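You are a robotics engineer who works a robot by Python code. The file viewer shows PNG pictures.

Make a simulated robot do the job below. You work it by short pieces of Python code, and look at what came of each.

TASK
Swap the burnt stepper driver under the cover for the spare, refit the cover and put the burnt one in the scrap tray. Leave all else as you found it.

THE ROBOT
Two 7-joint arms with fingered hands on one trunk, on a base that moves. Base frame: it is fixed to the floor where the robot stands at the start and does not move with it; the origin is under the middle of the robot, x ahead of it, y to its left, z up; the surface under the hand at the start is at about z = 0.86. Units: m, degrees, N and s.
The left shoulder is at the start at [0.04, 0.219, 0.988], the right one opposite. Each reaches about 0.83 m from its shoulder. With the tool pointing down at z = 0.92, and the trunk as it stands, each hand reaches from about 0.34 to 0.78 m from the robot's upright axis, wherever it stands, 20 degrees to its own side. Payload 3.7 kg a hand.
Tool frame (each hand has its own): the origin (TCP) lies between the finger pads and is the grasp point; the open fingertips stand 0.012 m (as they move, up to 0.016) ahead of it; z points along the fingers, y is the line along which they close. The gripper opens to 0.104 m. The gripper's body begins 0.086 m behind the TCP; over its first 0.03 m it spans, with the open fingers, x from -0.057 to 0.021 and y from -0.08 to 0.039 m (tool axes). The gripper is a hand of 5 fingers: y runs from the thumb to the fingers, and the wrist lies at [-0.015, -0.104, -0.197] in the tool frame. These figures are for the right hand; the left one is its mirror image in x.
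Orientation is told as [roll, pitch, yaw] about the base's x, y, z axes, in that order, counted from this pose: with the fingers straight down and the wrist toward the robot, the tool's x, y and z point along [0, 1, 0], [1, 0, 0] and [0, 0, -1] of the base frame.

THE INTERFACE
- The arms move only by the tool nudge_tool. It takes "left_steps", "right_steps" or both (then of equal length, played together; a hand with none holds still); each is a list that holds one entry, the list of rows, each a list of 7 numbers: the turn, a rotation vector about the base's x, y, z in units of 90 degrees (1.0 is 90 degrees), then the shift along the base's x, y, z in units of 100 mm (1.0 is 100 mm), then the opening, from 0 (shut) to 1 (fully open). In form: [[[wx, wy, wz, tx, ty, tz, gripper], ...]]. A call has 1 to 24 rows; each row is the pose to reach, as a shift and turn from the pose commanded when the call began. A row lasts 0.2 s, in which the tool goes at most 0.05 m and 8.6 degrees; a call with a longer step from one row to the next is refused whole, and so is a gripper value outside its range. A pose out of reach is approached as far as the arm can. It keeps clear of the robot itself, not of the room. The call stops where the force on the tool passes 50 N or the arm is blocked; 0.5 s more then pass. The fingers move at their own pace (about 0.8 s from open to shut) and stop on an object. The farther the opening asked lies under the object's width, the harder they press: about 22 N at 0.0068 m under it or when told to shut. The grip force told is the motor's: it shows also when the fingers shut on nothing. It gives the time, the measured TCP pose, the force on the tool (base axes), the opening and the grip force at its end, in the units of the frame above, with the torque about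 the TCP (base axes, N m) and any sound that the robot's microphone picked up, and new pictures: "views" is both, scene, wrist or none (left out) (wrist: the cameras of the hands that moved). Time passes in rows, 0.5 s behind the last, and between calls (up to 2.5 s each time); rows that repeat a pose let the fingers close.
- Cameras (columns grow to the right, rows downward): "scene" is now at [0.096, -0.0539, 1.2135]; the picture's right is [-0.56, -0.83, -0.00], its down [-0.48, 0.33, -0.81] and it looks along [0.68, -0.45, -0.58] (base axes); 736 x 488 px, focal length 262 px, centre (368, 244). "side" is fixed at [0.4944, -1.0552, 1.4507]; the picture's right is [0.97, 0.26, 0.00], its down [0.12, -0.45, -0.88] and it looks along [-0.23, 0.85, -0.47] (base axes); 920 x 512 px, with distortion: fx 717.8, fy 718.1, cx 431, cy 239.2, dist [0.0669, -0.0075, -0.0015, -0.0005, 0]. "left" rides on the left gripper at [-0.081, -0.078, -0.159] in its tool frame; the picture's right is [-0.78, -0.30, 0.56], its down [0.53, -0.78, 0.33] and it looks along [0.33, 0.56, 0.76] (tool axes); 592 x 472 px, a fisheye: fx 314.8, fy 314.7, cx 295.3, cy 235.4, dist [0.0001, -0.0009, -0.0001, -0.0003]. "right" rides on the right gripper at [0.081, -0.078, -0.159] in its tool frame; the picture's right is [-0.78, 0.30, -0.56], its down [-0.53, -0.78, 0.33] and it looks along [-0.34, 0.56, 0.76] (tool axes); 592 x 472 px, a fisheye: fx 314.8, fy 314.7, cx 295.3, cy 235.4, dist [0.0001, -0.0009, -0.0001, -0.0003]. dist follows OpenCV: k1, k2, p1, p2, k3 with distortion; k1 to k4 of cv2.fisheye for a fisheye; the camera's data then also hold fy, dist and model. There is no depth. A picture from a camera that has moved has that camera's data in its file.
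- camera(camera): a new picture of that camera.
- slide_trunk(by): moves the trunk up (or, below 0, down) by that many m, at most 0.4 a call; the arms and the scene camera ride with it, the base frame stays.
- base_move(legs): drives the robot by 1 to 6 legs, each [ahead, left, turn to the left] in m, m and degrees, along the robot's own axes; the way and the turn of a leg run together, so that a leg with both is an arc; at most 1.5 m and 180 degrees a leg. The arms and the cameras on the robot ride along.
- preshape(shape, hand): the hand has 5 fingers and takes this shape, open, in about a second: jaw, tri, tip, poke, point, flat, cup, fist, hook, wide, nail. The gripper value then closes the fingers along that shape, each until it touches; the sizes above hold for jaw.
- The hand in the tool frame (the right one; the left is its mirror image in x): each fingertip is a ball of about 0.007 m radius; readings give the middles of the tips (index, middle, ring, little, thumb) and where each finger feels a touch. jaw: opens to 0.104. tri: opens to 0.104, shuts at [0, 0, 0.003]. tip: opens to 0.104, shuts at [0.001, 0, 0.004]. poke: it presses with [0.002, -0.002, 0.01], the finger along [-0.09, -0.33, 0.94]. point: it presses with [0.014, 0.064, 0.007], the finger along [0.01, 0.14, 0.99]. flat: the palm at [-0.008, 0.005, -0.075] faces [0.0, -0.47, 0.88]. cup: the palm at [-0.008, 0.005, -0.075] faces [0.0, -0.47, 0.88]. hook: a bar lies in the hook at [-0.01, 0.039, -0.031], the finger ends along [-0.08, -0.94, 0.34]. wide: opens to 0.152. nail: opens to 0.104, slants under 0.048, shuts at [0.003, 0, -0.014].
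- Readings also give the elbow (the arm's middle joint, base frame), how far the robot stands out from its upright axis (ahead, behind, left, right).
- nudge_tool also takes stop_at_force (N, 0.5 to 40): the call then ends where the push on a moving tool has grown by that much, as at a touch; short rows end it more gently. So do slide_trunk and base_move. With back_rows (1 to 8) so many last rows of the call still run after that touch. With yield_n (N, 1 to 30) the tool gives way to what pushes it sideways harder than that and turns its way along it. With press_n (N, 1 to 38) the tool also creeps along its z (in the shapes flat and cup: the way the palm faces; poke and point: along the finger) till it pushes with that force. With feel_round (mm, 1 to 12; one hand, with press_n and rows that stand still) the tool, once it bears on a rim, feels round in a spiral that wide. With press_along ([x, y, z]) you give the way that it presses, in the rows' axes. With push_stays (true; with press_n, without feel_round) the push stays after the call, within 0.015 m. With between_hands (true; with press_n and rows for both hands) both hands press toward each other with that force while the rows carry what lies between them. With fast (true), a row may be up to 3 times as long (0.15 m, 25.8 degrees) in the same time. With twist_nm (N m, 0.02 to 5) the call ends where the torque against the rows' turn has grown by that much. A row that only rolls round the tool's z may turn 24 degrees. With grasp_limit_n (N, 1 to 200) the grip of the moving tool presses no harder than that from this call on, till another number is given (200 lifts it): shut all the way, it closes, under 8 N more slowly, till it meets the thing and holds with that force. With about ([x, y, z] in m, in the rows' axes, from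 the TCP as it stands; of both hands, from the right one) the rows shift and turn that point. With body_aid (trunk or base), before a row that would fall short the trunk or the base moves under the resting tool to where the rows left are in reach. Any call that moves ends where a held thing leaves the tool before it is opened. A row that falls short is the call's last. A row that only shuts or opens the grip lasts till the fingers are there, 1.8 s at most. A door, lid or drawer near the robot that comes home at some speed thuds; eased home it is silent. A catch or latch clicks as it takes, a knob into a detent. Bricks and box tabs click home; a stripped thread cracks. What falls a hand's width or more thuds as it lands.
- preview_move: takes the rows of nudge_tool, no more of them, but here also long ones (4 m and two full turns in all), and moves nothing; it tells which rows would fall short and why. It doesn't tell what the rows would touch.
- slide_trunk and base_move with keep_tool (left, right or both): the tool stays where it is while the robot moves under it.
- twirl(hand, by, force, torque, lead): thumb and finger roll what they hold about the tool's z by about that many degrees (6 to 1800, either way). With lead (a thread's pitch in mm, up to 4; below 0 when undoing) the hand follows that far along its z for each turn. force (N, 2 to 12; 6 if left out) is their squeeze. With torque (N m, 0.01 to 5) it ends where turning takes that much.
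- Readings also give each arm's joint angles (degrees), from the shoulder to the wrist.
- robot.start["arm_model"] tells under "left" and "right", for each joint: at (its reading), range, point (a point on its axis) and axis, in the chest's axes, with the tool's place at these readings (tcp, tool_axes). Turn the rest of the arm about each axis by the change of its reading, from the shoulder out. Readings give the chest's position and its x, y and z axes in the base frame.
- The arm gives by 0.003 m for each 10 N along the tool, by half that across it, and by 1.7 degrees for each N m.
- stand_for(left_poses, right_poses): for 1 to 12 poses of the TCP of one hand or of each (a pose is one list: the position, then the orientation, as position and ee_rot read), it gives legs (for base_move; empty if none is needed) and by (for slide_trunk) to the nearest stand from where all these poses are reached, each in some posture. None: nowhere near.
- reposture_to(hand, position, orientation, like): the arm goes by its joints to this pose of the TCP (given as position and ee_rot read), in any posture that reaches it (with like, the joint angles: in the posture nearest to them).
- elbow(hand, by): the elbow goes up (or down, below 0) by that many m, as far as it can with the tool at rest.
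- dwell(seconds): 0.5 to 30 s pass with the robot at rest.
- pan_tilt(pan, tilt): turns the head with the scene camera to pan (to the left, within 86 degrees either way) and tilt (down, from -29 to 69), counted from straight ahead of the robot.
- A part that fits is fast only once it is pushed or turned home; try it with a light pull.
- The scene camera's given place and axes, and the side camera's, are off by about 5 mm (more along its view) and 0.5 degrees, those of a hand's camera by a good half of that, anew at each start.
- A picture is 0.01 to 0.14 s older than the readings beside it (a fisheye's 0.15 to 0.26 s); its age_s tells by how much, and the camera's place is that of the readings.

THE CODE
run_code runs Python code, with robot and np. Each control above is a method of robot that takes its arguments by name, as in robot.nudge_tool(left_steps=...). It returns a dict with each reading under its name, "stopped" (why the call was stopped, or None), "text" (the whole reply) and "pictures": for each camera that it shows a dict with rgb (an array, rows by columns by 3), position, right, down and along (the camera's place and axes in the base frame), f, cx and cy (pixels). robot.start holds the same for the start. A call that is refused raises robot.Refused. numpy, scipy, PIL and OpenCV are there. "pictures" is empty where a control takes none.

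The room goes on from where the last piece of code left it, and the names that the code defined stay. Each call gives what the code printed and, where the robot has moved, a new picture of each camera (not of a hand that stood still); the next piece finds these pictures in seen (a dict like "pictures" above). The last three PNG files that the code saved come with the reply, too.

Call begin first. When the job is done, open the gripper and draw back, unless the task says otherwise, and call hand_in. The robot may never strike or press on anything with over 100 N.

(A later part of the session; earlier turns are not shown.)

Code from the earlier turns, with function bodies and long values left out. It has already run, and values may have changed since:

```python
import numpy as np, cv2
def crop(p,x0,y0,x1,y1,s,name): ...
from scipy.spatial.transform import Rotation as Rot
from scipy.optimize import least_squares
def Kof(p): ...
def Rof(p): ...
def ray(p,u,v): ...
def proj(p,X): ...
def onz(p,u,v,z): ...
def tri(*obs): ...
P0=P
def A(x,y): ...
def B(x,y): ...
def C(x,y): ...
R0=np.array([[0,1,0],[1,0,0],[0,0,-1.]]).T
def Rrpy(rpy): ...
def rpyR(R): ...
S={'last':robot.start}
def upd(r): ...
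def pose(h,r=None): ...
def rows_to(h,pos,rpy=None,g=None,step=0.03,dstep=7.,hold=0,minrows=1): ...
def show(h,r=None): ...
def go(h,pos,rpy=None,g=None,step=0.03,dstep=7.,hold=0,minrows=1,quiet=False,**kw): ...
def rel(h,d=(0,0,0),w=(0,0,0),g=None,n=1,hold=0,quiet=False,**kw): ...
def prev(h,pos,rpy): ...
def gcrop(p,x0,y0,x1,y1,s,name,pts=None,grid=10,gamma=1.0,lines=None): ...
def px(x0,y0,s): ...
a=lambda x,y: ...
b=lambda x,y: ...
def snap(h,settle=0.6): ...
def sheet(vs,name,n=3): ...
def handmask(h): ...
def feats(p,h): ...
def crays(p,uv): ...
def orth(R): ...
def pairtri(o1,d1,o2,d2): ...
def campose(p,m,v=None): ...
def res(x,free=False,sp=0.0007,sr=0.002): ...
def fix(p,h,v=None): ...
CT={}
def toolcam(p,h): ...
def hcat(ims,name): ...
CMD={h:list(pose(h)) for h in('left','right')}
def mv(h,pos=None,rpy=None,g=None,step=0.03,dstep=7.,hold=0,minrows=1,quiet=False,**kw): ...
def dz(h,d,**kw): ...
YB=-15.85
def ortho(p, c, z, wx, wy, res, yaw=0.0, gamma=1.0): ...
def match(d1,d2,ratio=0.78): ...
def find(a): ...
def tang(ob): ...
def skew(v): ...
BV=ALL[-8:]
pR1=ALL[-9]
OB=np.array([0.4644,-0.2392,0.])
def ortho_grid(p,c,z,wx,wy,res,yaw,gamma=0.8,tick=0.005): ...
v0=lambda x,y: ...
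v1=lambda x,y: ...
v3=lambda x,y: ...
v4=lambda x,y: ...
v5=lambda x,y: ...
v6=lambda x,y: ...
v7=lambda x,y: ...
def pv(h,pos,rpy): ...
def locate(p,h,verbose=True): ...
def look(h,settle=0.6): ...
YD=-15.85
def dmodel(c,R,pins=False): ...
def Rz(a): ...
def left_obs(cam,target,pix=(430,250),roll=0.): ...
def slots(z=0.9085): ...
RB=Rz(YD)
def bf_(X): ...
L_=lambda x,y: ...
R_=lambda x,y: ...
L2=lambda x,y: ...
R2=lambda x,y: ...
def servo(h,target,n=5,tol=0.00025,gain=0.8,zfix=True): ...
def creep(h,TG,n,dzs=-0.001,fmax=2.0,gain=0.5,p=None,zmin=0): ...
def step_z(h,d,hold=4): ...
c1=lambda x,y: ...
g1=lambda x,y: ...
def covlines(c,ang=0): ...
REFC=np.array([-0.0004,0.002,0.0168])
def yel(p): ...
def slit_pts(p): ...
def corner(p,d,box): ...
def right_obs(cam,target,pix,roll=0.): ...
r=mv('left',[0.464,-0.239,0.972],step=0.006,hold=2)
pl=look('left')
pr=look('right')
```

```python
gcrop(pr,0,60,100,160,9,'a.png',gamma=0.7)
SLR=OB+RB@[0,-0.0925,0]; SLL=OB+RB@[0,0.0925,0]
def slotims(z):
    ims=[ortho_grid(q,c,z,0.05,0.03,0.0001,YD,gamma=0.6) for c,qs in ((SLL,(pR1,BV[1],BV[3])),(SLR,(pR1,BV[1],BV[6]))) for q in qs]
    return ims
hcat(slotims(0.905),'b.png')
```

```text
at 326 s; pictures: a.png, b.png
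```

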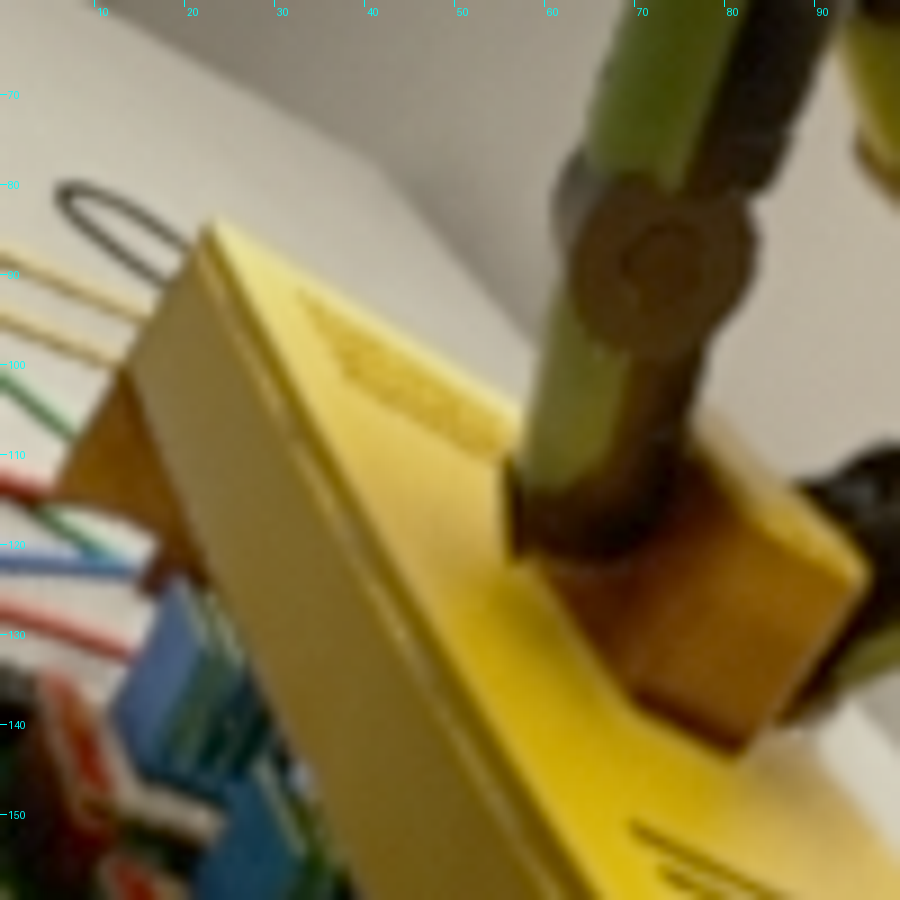

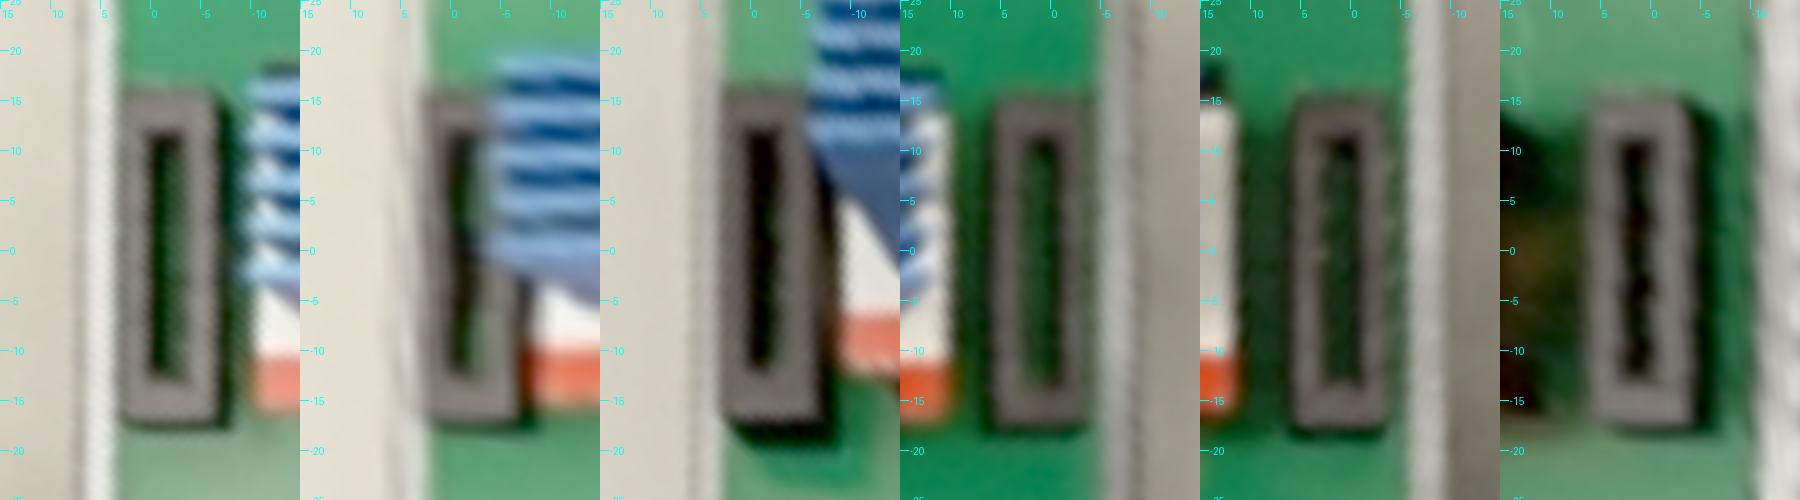

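```python
CC=OB+RB@[-0.0007,-0.00035,0]; YC=-15.97; RC=Rz(YC)
def cpts(g):
    a,b,hw,tw,ht,dl=g
    return {'FRt':(a,-b,0),'NRt':(-a,-b,0),'NLt':(-a,b,0),'FLt':(a,b,0),'NRb':(-a,-b,-hw),'FRb':(a,-b,-hw),'NLb':(-a,b,-hw),'NLbi':(-a,b-0.003,-hw),
            'tRn':(-tw,-b+dl,-ht),'tRf':(tw,-b+dl,-ht),'tLn':(-tw,b-dl-0.0015,-ht),'tLf':(tw,b-dl,-ht)}
def cfit(obs,g0,x0,freeg=False):
    def f(x):
        g=x[6:] if freeg else g0; Pn=cpts(g); R=Rot.from_rotvec(x[3:6]).as_matrix()@RC
        out=[proj(p,[x[:3]+R@np.array(Pn[k])])[0]-[u,v] for k,(p,u,v) in obs]
        if freeg: out.append((x[6:]-g0)/0.002)
        return np.concatenate(out)
    s=least_squares(f,np.r_[x0,0,0,0,g0] if freeg else np.r_[x0,0,0,0],x_scale=0.001)
    return s
l_=lambda x,y:px(200,160,4.5)(pl,x,y); r_=lambda x,y:px(10,90,5.5)(pr,x,y); r2=lambda x,y:px(0,60,9)(pr,x,y)
obs=[('FRt',l_(941,118)),('NRt',l_(1134,448)),('NLt',l_(93,954)),('NLbi',l_(224,959)),('NRb',l_(1164,512)),
     ('NRt',r_(376,497)),('FRt',r_(736,638)),('NRb',r_(231,758)),('FRb',r_(602,852)),('tRn',r_(312,836)),('tRf',r_(477,876)),('NLt',r2(213,216)),('NLb',r2(45,492)),('tLn',r2(137,590))]
s=cfit(obs,np.array([0.0283,0.0937,0.028,0.0115,0.036,0.001]),[CC[0],CC[1],0.956],True)
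GC=s.x[6:]; print('geom',GC*1000,'res',s.fun.round(1))
def creport(x):
    R=Rot.from_rotvec(x[3:6]).as_matrix()@RC
    print('centre',(RC.T@(x[:3]-CC)*1000).round(1),'rot (board axes)',np.degrees(RC.T@x[3:6]).round(2))
    for k,y in (('right tab',-0.091),('left tab',0.091)): print(k,(RC.T@(x[:3]+R@[0,y,-GC[4]]-CC)*1000-[0,y*1000,905]).round(1))
    return x[:3],R
cpos,cR=creport(s.x)
```

```text
geom [27.9015 92.3943 31.0086 12.2828 37.7435  0.4933] res [-0.2 -0.5 -0.1 -0.2 -0.5 -0.2  0.3 -0.7  0.5 -0.5 -0.4 -0.4 -0.4  0.7 -0.7  0.4 -0.5 -0.5  0.5  0.2  0.2 -0.8 -0.9  0.8  0.7 -1.6 -0.8  0.4 -0.2 -0.7  1.5
  0.4  0.9 -0.3]
centre [  3.    0.7 959. ] rot (board axes) [-1.22  1.76 -2.84]
right tab [-2.6  0.1 18.3]
left tab [ 6.3 -0.2 14.3]
at 326 s; pictures: none, as the robot has not moved
```

```python
from scipy.ndimage import map_coordinates
def cedges():
    a,b,hw,tw,ht,dl=GC; hs=0.0175
    E={'left':[((a,-b+0.003,0),(a,-0.03,0)),((a-0.002,-b,0),(-a+0.002,-b,0)),((-a+0.002,b,0),(-a+0.022,b,0)),((-a,b,-0.002),(-a,b,-hw+0.002))],
       'right':[((a,-b+0.003,0),(a,-0.04,0)),((a,-b,-0.003),(a,-b,-hw+0.002)),((a-0.002,-b,-hw),(tw+0.004,-b,-hw)),((-a+0.002,-b,-hw),(-tw-0.002,-b,-hw)),((-tw+0.002,-b+dl,-ht),(tw-0.002,-b+dl,-ht)),
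                ((-a,-b,-hs-0.002),(-a,-b,-hw+0.002)),((-a,b,-0.003),(-a,b,-hw+0.003)),((-a+0.003,b,0),(a-0.012,b,0)),((-a+0.001,b-0.003,-hw),(-tw-0.003,b-0.003,-hw))]}
    return E
def yel2(p):
    a=p['rgb'].astype(np.float32); return (np.minimum(a[...,0],a[...,1]*1.5)-a[...,2]-1.0*np.maximum(a[...,1]-a[...,0]*0.85,0))/(a.max(2)+25)
def cauto(views,pos,R,verbose=True):
    x=np.r_[pos,Rot.from_matrix(R@RC.T).as_rotvec()]; E=cedges(); Y={h:yel2(p) for h,p in views.items()}
    for rng in (5,3,2):
        Rr=Rot.from_rotvec(x[3:]).as_matrix()@RC; D=[]
        for h,p in views.items():
            for A_,B_ in E[h]:
                Pm=np.linspace(A_,B_,8); q=proj(p,x[:3]+Pm@Rr.T); t=q[-1]-q[0]; t/=np.linalg.norm(t); n=np.array([-t[1],t[0]])
                s_=np.arange(-rng,rng+.01,0.1); pts=q[:,None]+s_[None,:,None]*n
                def smp(P_): return map_coordinates(Y[h],[P_[...,1],P_[...,0]],order=1,mode='nearest')
                gr=smp(pts+0.8*n)-smp(pts-0.8*n); sg=np.sign(gr.sum()); gr=gr*sg
                for i in range(8):
                    k=gr[i].argmax()
                    if gr[i,k]>0.12 and 0<k<len(s_)-1 and q[i,0]>2:
                        w=np.maximum(gr[i]-0.6*gr[i,k],0)*(abs(s_-s_[k])<1.5); D.append((h,Pm[i],q[i]+n*(w@s_)/w.sum(),n))
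        def f(x):
            Rr=Rot.from_rotvec(x[3:]).as_matrix()@RC; out=[]
            for h,p in views.items():
                d=[e for e in D if e[0]==h]; q=proj(p,x[:3]+np.array([e[1] for e in d])@Rr.T)
                out.append(((q-np.array([e[2] for e in d]))*np.array([e[3] for e in d])).sum(1))
            return np.concatenate(out)
        s=least_squares(f,x,loss='soft_l1',f_scale=0.5,x_scale=0.001); x=s.x
    if verbose: print('n',len(D),'med',np.median(abs(s.fun)).round(2)); return creport(x)
    return x[:3],Rot.from_rotvec(x[3:]).as_matrix()@RC
def clines(pos,R,h): return [(pos+R@np.array(a),pos+R@np.array(b)) for a,b in cedges()[h]]
cpos,cR=cauto({'left':pl,'right':pr},cpos,cR)
INH=(pl['Rv'].T@(cpos-pl['pv']),pl['Rv'].T@cR); print(INH[0])
def hand_for(z):
    Rh=RC@INH[1].T; return np.array([CC[0],CC[1],z])-Rh@INH[0],Rh
ph,Rh=hand_for(0.9495)
dR=Rh@pl['Rv'].T; dp=ph-pl['pv']; print(dp,rpyR(Rh))
mv('left',CMD['left'][0]+[dp[0],dp[1],0],dR@CMD['left'][1],minrows=4,hold=1)
dz('left',dp[2],step=0.003,hold=2)
def cmeasure(verbose=True):
    global pl,pr,cpos,cR,INH
    pl=locate(snap('left'),'left',False); pr=locate(snap('right',0),'right',False)
    cpos,cR=cauto({'left':pl,'right':pr},pl['pv']+pl['Rv']@INH[0],pl['Rv']@INH[1],verbose)
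    INH=(pl['Rv'].T@(cpos-pl['pv']),pl['Rv'].T@cR)
def cshow():
    gcrop(pr,0,80,160,300,6,'a.png',gamma=0.7,grid=20,lines=clines(cpos,cR,'right'))
    gcrop(pl,200,160,500,420,4,'b.png',gamma=0.7,grid=20,lines=clines(cpos,cR,'left'))
cmeasure(); cshow()
```

```text
n 97 med 0.47
centre [  2.1   0.2 959.2] rot (board axes) [-1.17  0.61 -3.2 ]
right tab [-3.4 -0.4 18.3]
left tab [ 6.7 -0.7 14.5]
[-0.0014  0.0014  0.0142]
[-0.0024  0.0001 -0.0096] [  1.131   -0.8813 -12.683 ]
left pos [0.4634, -0.2398, 0.9723] rot [1.2, -0.7, -12.7] F [0.1, 0.0, -0.2] T [-0.01, 0.01, -0.02] open 0.0112 gf 21.8 stop None
   err mm [ 1.8 -0.9  0.3] meanF None [('left_touch', [[-0.0081, 0.0082, 0.002], [0.0094, 0.008, 0.0042], None, None, [0.0001, -0.0062, 0.0022]])]
left pos [0.4616, -0.2388, 0.9634] rot [1.0, -0.6, -12.7] F [0.3, 1.0, -0.6] T [-0.01, 0.0, 0.03] open 0.0112 gf 21.7 stop None
   err mm [-0.   0.1  1. ] meanF [-0.35, -0.18, -0.4] [('left_touch', [[-0.0082, 0.0083, 0.0025], [0.0088, 0.0077, 0.0042], None, None, [-0.0002, -0.0058, 0.0014]])]
n 91 med 0.42
centre [ -1.   -0.6 950. ] rot (board axes) [0.18 0.24 0.  ]
right tab [-1.2 -0.5  6.9]
left tab [-1.2 -0.5  7.5]
at 329 s; pictures: scene, left, side, a.png, b.png
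```

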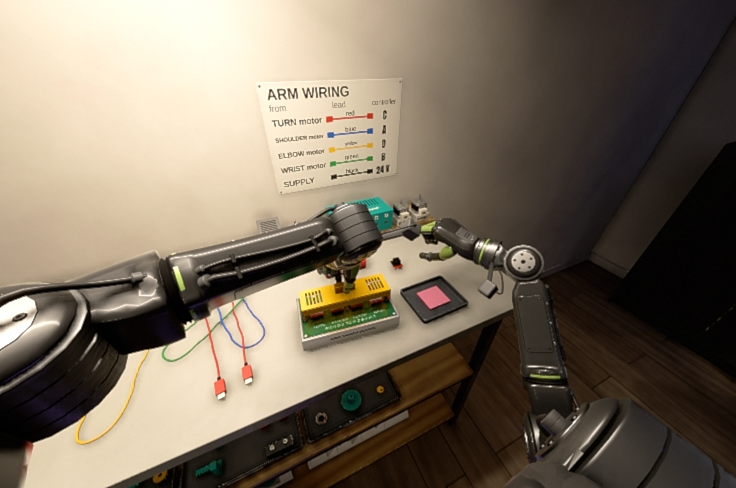

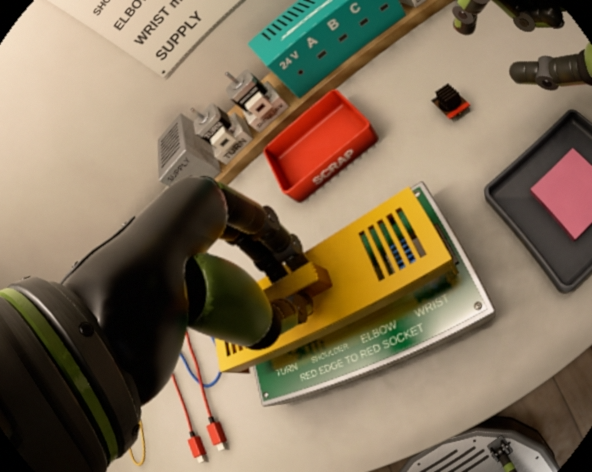

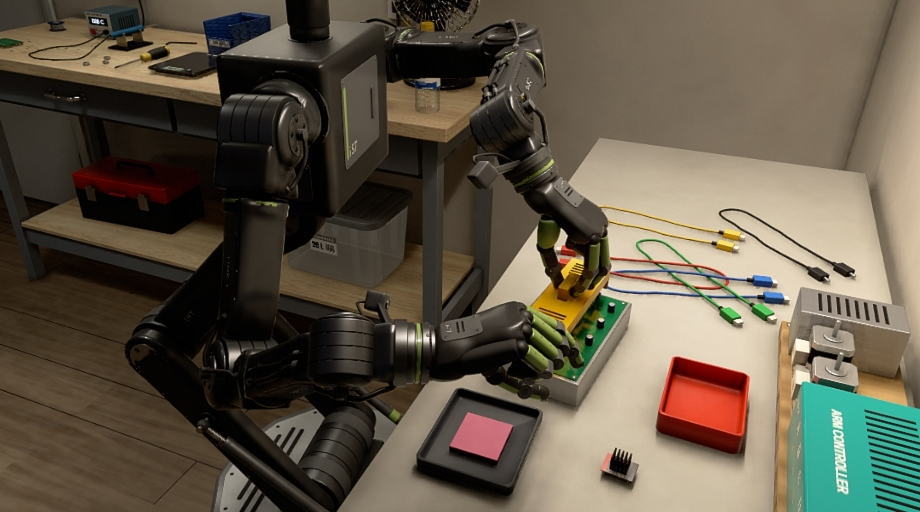

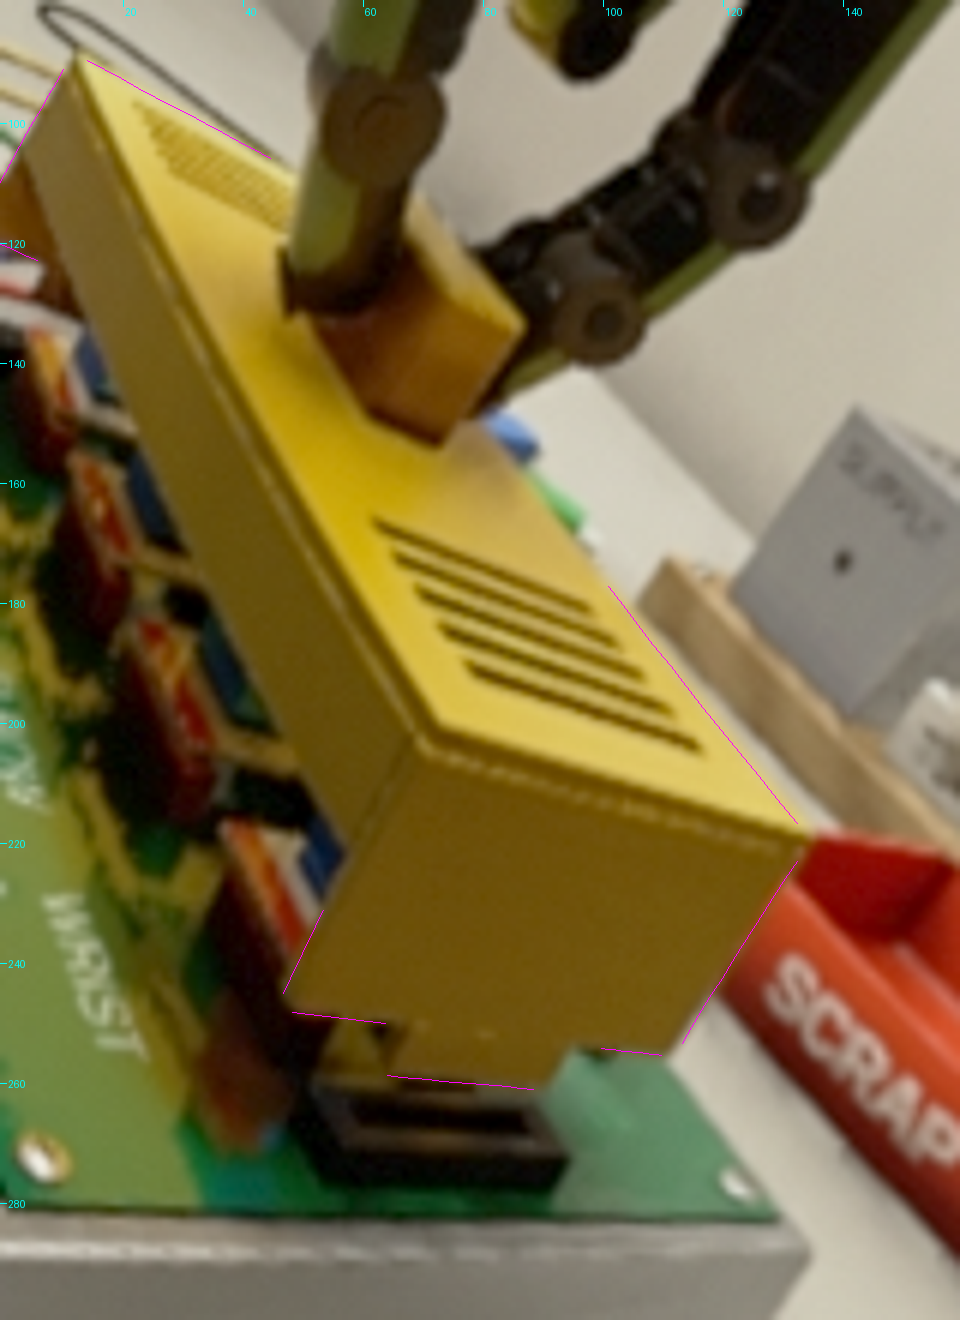

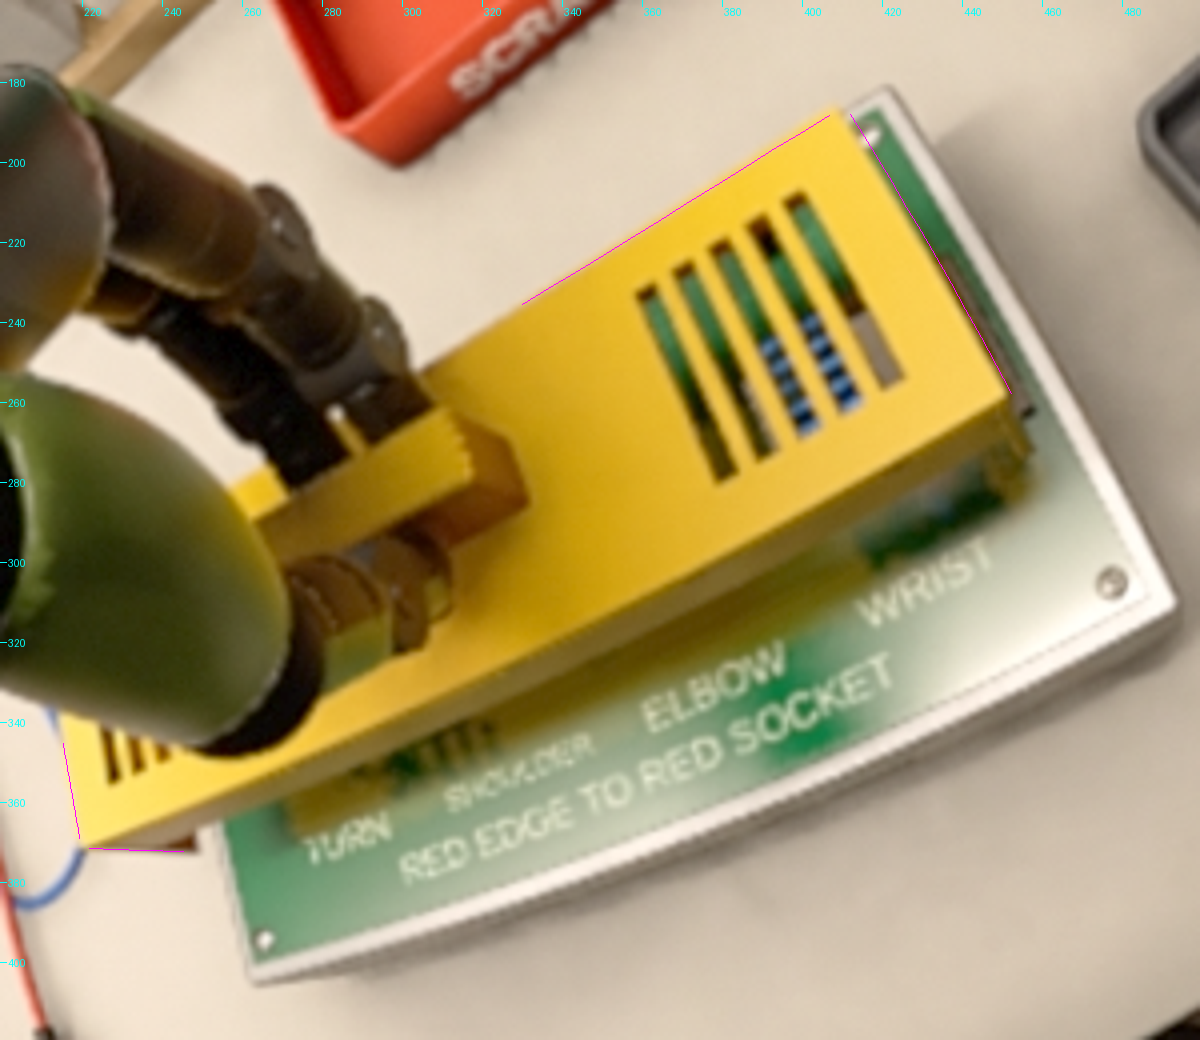

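```python
def cstep(dzs,gain=0.6):
    e=np.r_[CC[:2],0]-np.r_[(cpos+cR@[0,0,-GC[4]])[:2],0]
    w=-Rot.from_matrix(cR@RC.T).as_rotvec()*gain*np.array([0,0,1.])
    r=mv('left',CMD['left'][0]+gain*e+[0,0,dzs],Rot.from_rotvec(w).as_matrix()@CMD['left'][1],hold=3,quiet=True); f=np.array(r['left_mean force'])
    cmeasure(False)
    tabs=[(RC.T@(cpos+cR@[0,y,-GC[4]]-CC)*1000-[0,y*1000,905]).round(1) for y in(-0.091,0.091)]
    print('cmd z %.4f'%CMD['left'][0][2],'TCPz %.4f'%pl['pv'][2],'R',tabs[0],'L',tabs[1],'F',(RB.T@f).round(1),'T',r['left_torque'],r['stopped'],r.get('heard'))
    return f,r
for d in (-0.002,-0.002,-0.001,-0.001,-0.001,-0.001,-0.001,-0.001):
    f,r=cstep(d)
    if f[2]>1.5 or np.linalg.norm(f[:2])>3 or r['stopped']: break
cshow()
```

```text
cmd z 0.9604 TCPz 0.9617 R [-0.1  0.   4.7] L [-0.1 -0.   5.6] F [-0.4  0.1 -0.6] T [0.01, 0.0, -0.04] None None
cmd z 0.9584 TCPz 0.9602 R [3.3 0.7 2. ] L [-2.4  0.6  6.2] F [ 0.3 -0.3 -0.8] T [-0.02, 0.01, -0.02] None None
cmd z 0.9574 TCPz 0.9588 R [-4.7 -0.3  1.2] L [ 2.6 -0.4  4.9] F [ 0.1 -0.4 -0.6] T [-0.04, 0.04, 0.0] None None
cmd z 0.9564 TCPz 0.9580 R [-0.8 -0.3  1. ] L [-0.3 -0.3  3.6] F [ 0.  -0.3 -0.5] T [0.02, -0.01, 0.02] None None
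cmd z 0.9554 TCPz 0.9576 R [-0.6 -0.2  0.9] L [ 0.7 -0.2  3. ] F [-0.1 -0.9  0.3] T [-0.03, 0.0, -0.02] None None
cmd z 0.9544 TCPz 0.9568 R [-1.  -0.3  0.5] L [ 1.3 -0.3  1.9] F [-1.3 -2.2  2.1] T [0.01, 0.04, 0.0] None None
at 338 s; pictures: scene, left, side, a.png, b.png
```

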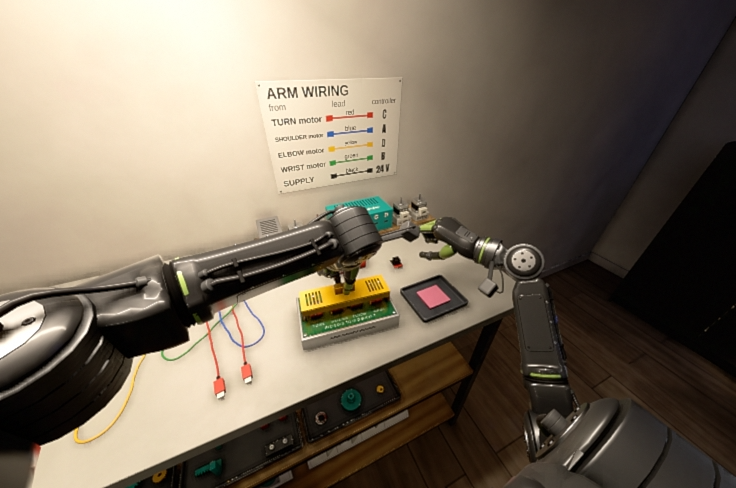

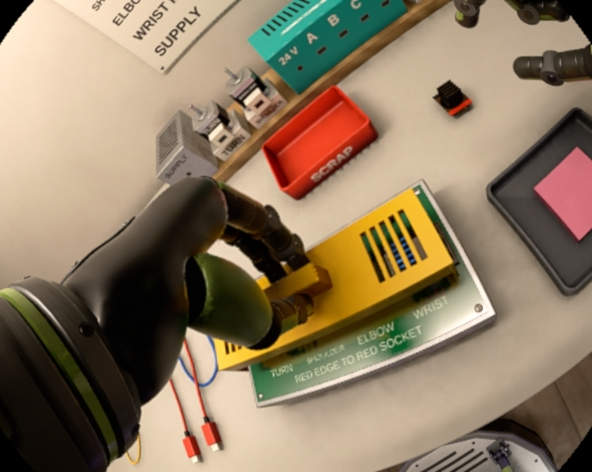

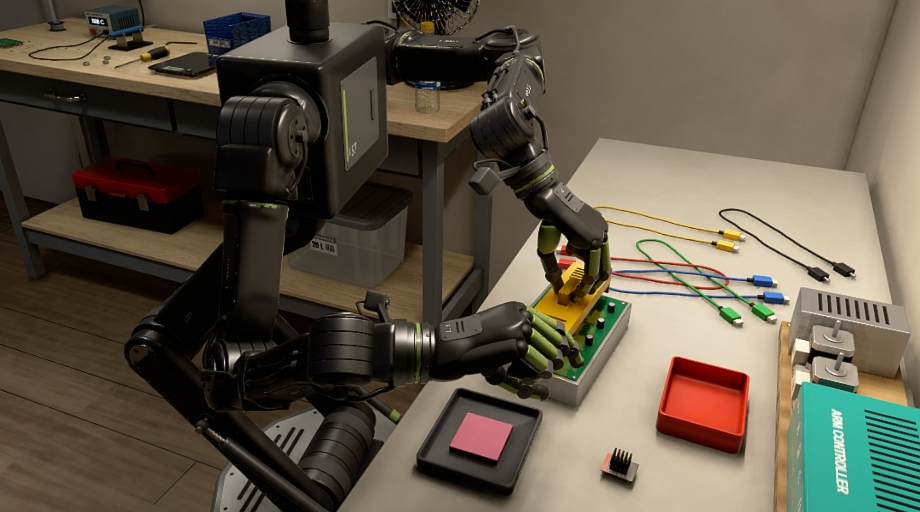

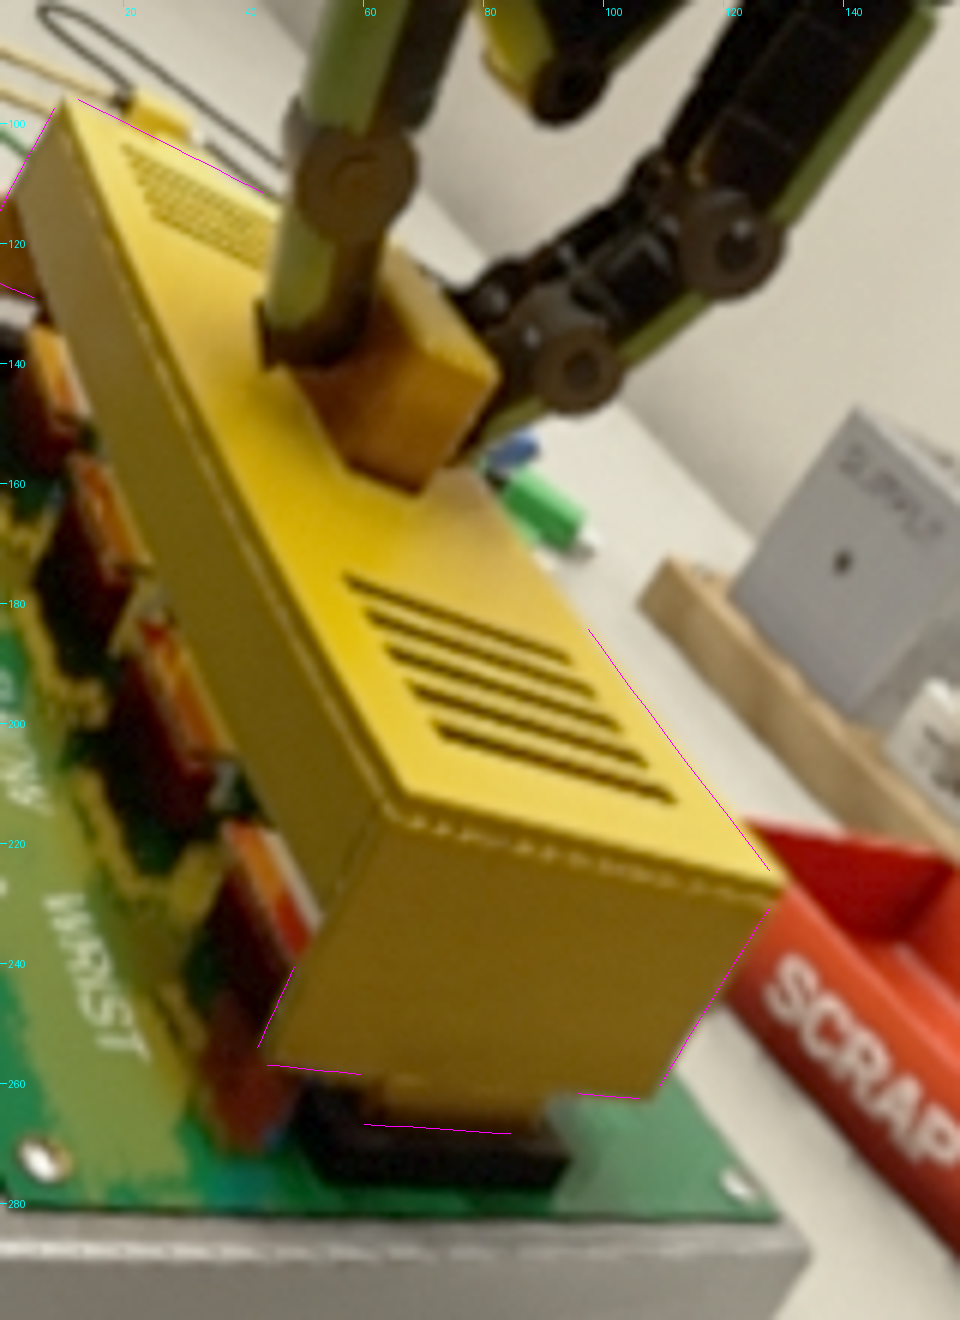

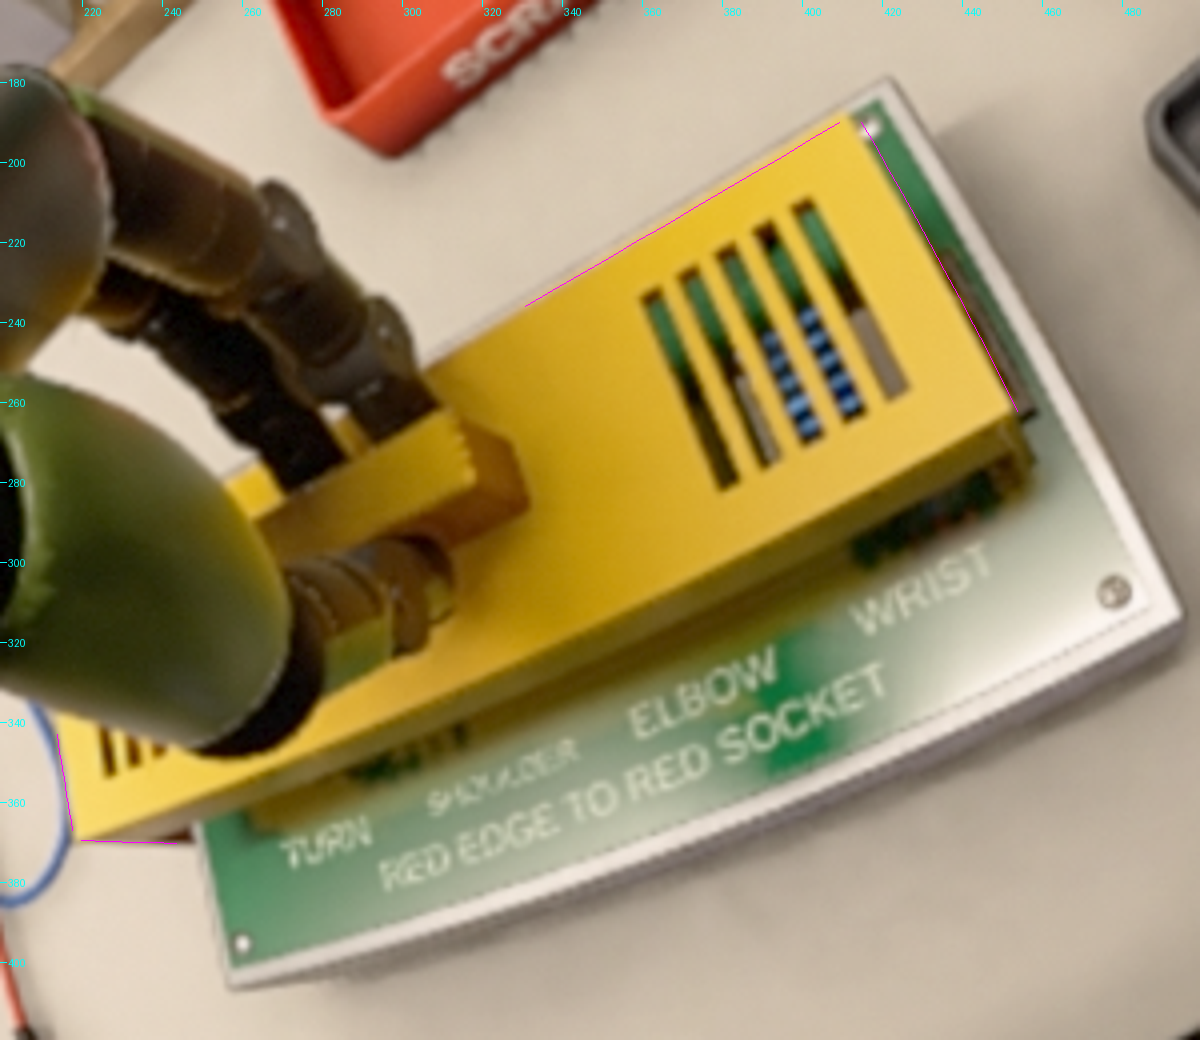

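```python
def slotbox(y,z=0.905,a=0.0125,b=0.0019):
    c=np.array([CC[0],CC[1],z])+RC@[0,y,0]; q=[c+RC@x for x in np.array([(-a,-b,0),(a,-b,0),(a,b,0),(-a,b,0)])]
    return [(q[i],q[(i+1)%4]) for i in range(4)]
prA=pr
i1=gcrop(pr,40,240,110,285,12,None,gamma=0.45); i2=gcrop(pr,40,240,110,285,12,None,gamma=0.45,lines=slotbox(-0.091))
hcat([i1,i2],'a.png')
r=dz('left',0.005,step=0.002,hold=3)
cmeasure()
i1=gcrop(pr,40,240,110,285,12,None,gamma=0.45); i2=gcrop(pr,40,240,110,285,12,None,gamma=0.45,lines=slotbox(-0.091)+slotbox(-0.091,a=0.0168,b=0.005))
hcat([i1,i2],'b.png')
```

```text
left pos [0.4642, -0.2383, 0.9592] rot [1.0, -0.7, -11.9] F [-0.4, -0.1, -0.7] T [0.0, 0.0, -0.01] open 0.0113 gf 22.3 stop None
   err mm [ 1.1  0.6 -0.2] meanF [0.08, 0.04, -0.55] [('left_touch', [[-0.0068, 0.0072, 0.0029], [0.0096, 0.0082, 0.0029], None, None, [-0.001, -0.006, 0.0023]])]
n 71 med 0.34
centre [  1.6   0.6 947.7] rot (board axes) [ 2.28 -1.05  1.91]
right tab [5.4 2.2 1.4]
left tab [-0.8  2.   8.6]
at 340 s; pictures: scene, left, side, a.png, b.png
```

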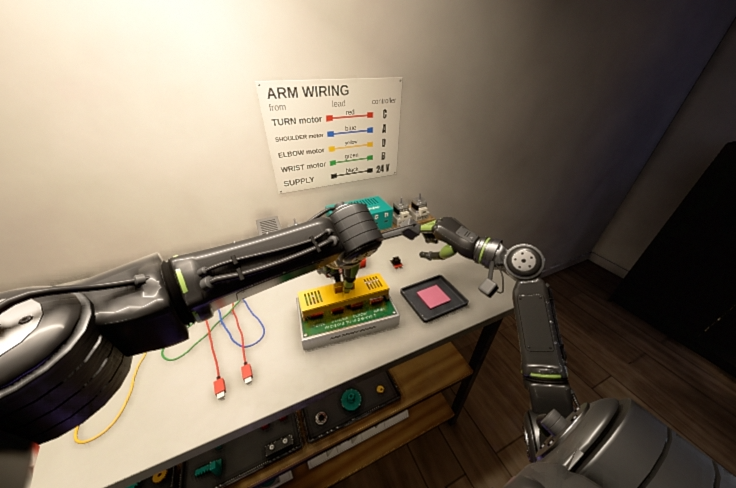

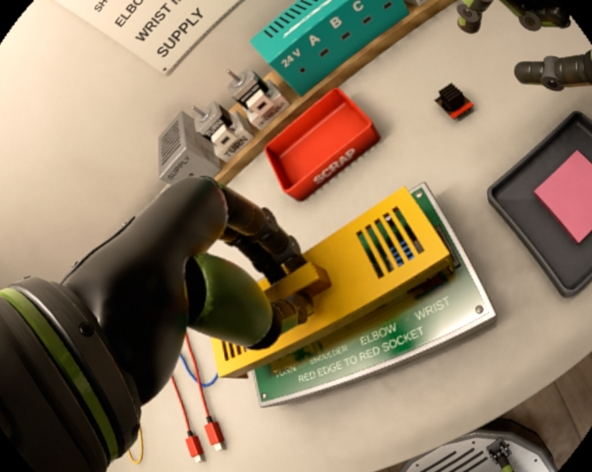

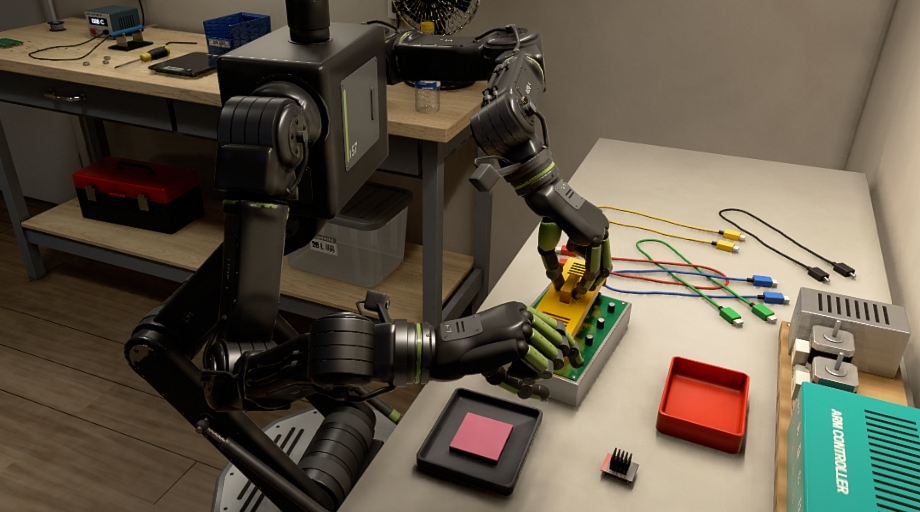

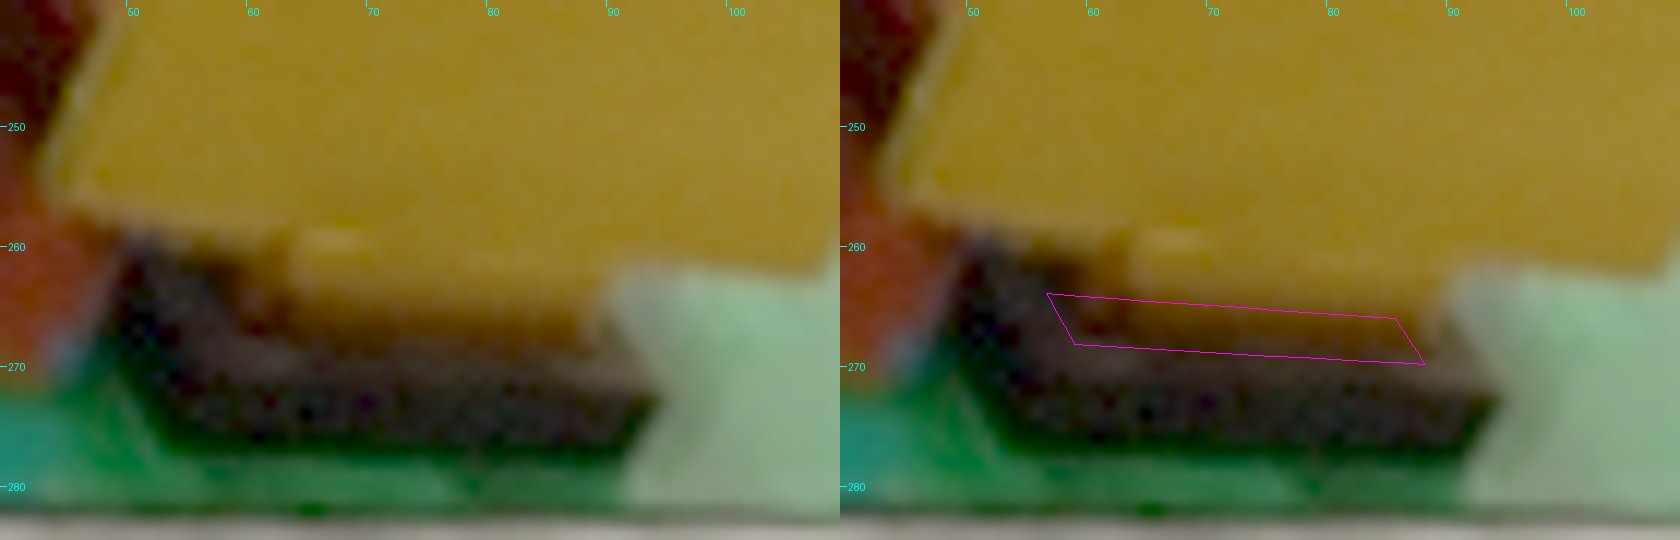

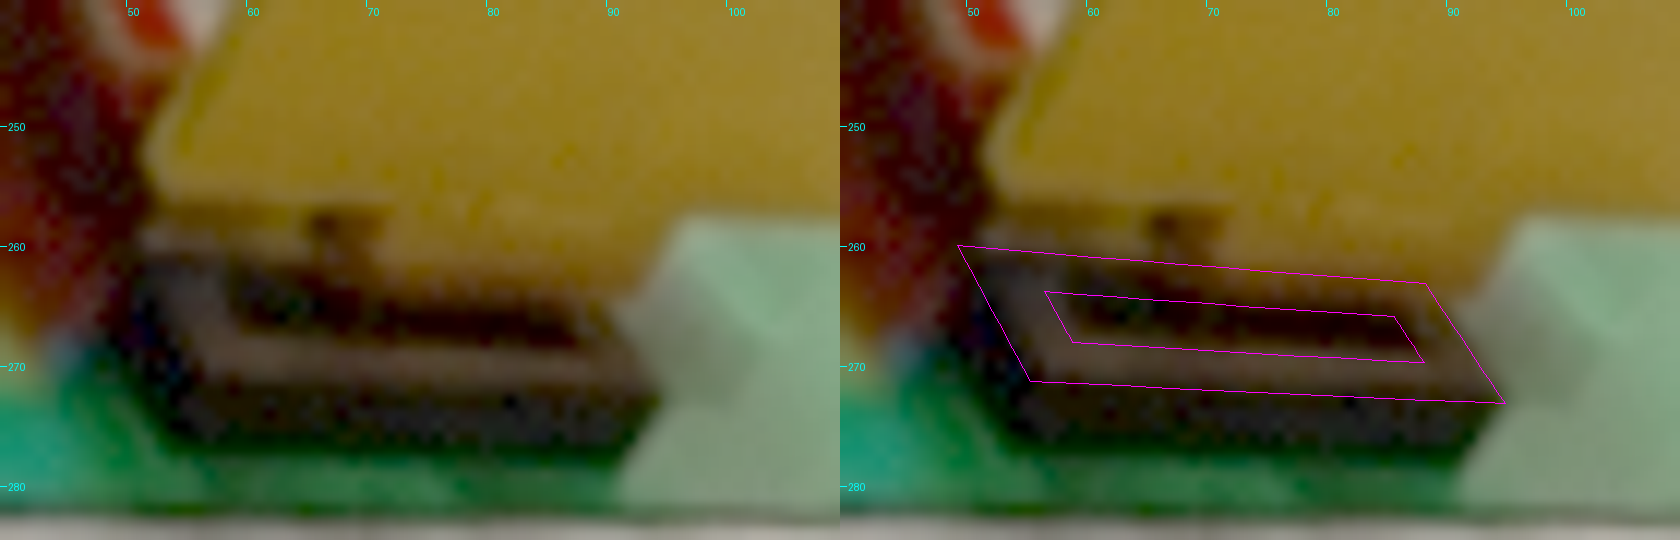

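```python
cmeasure()
hcat([gcrop(pr,35,190,145,285,10,None,gamma=0.6),gcrop(pr,0,80,60,145,10,None,gamma=0.6)],'a.png')
hcat([gcrop(pl,385,172,470,290,9,None,gamma=0.7),gcrop(pl,205,335,270,390,10,None,gamma=0.7)],'b.png')
```

```text
n 69 med 0.25
centre [  0.9   0.5 947.6] rot (board axes) [1.93 1.39 3.31]
right tab [5.2 2.  1.8]
left tab [-5.2  1.5  8.1]
at 341 s; pictures: scene, side, a.png, b.png
```

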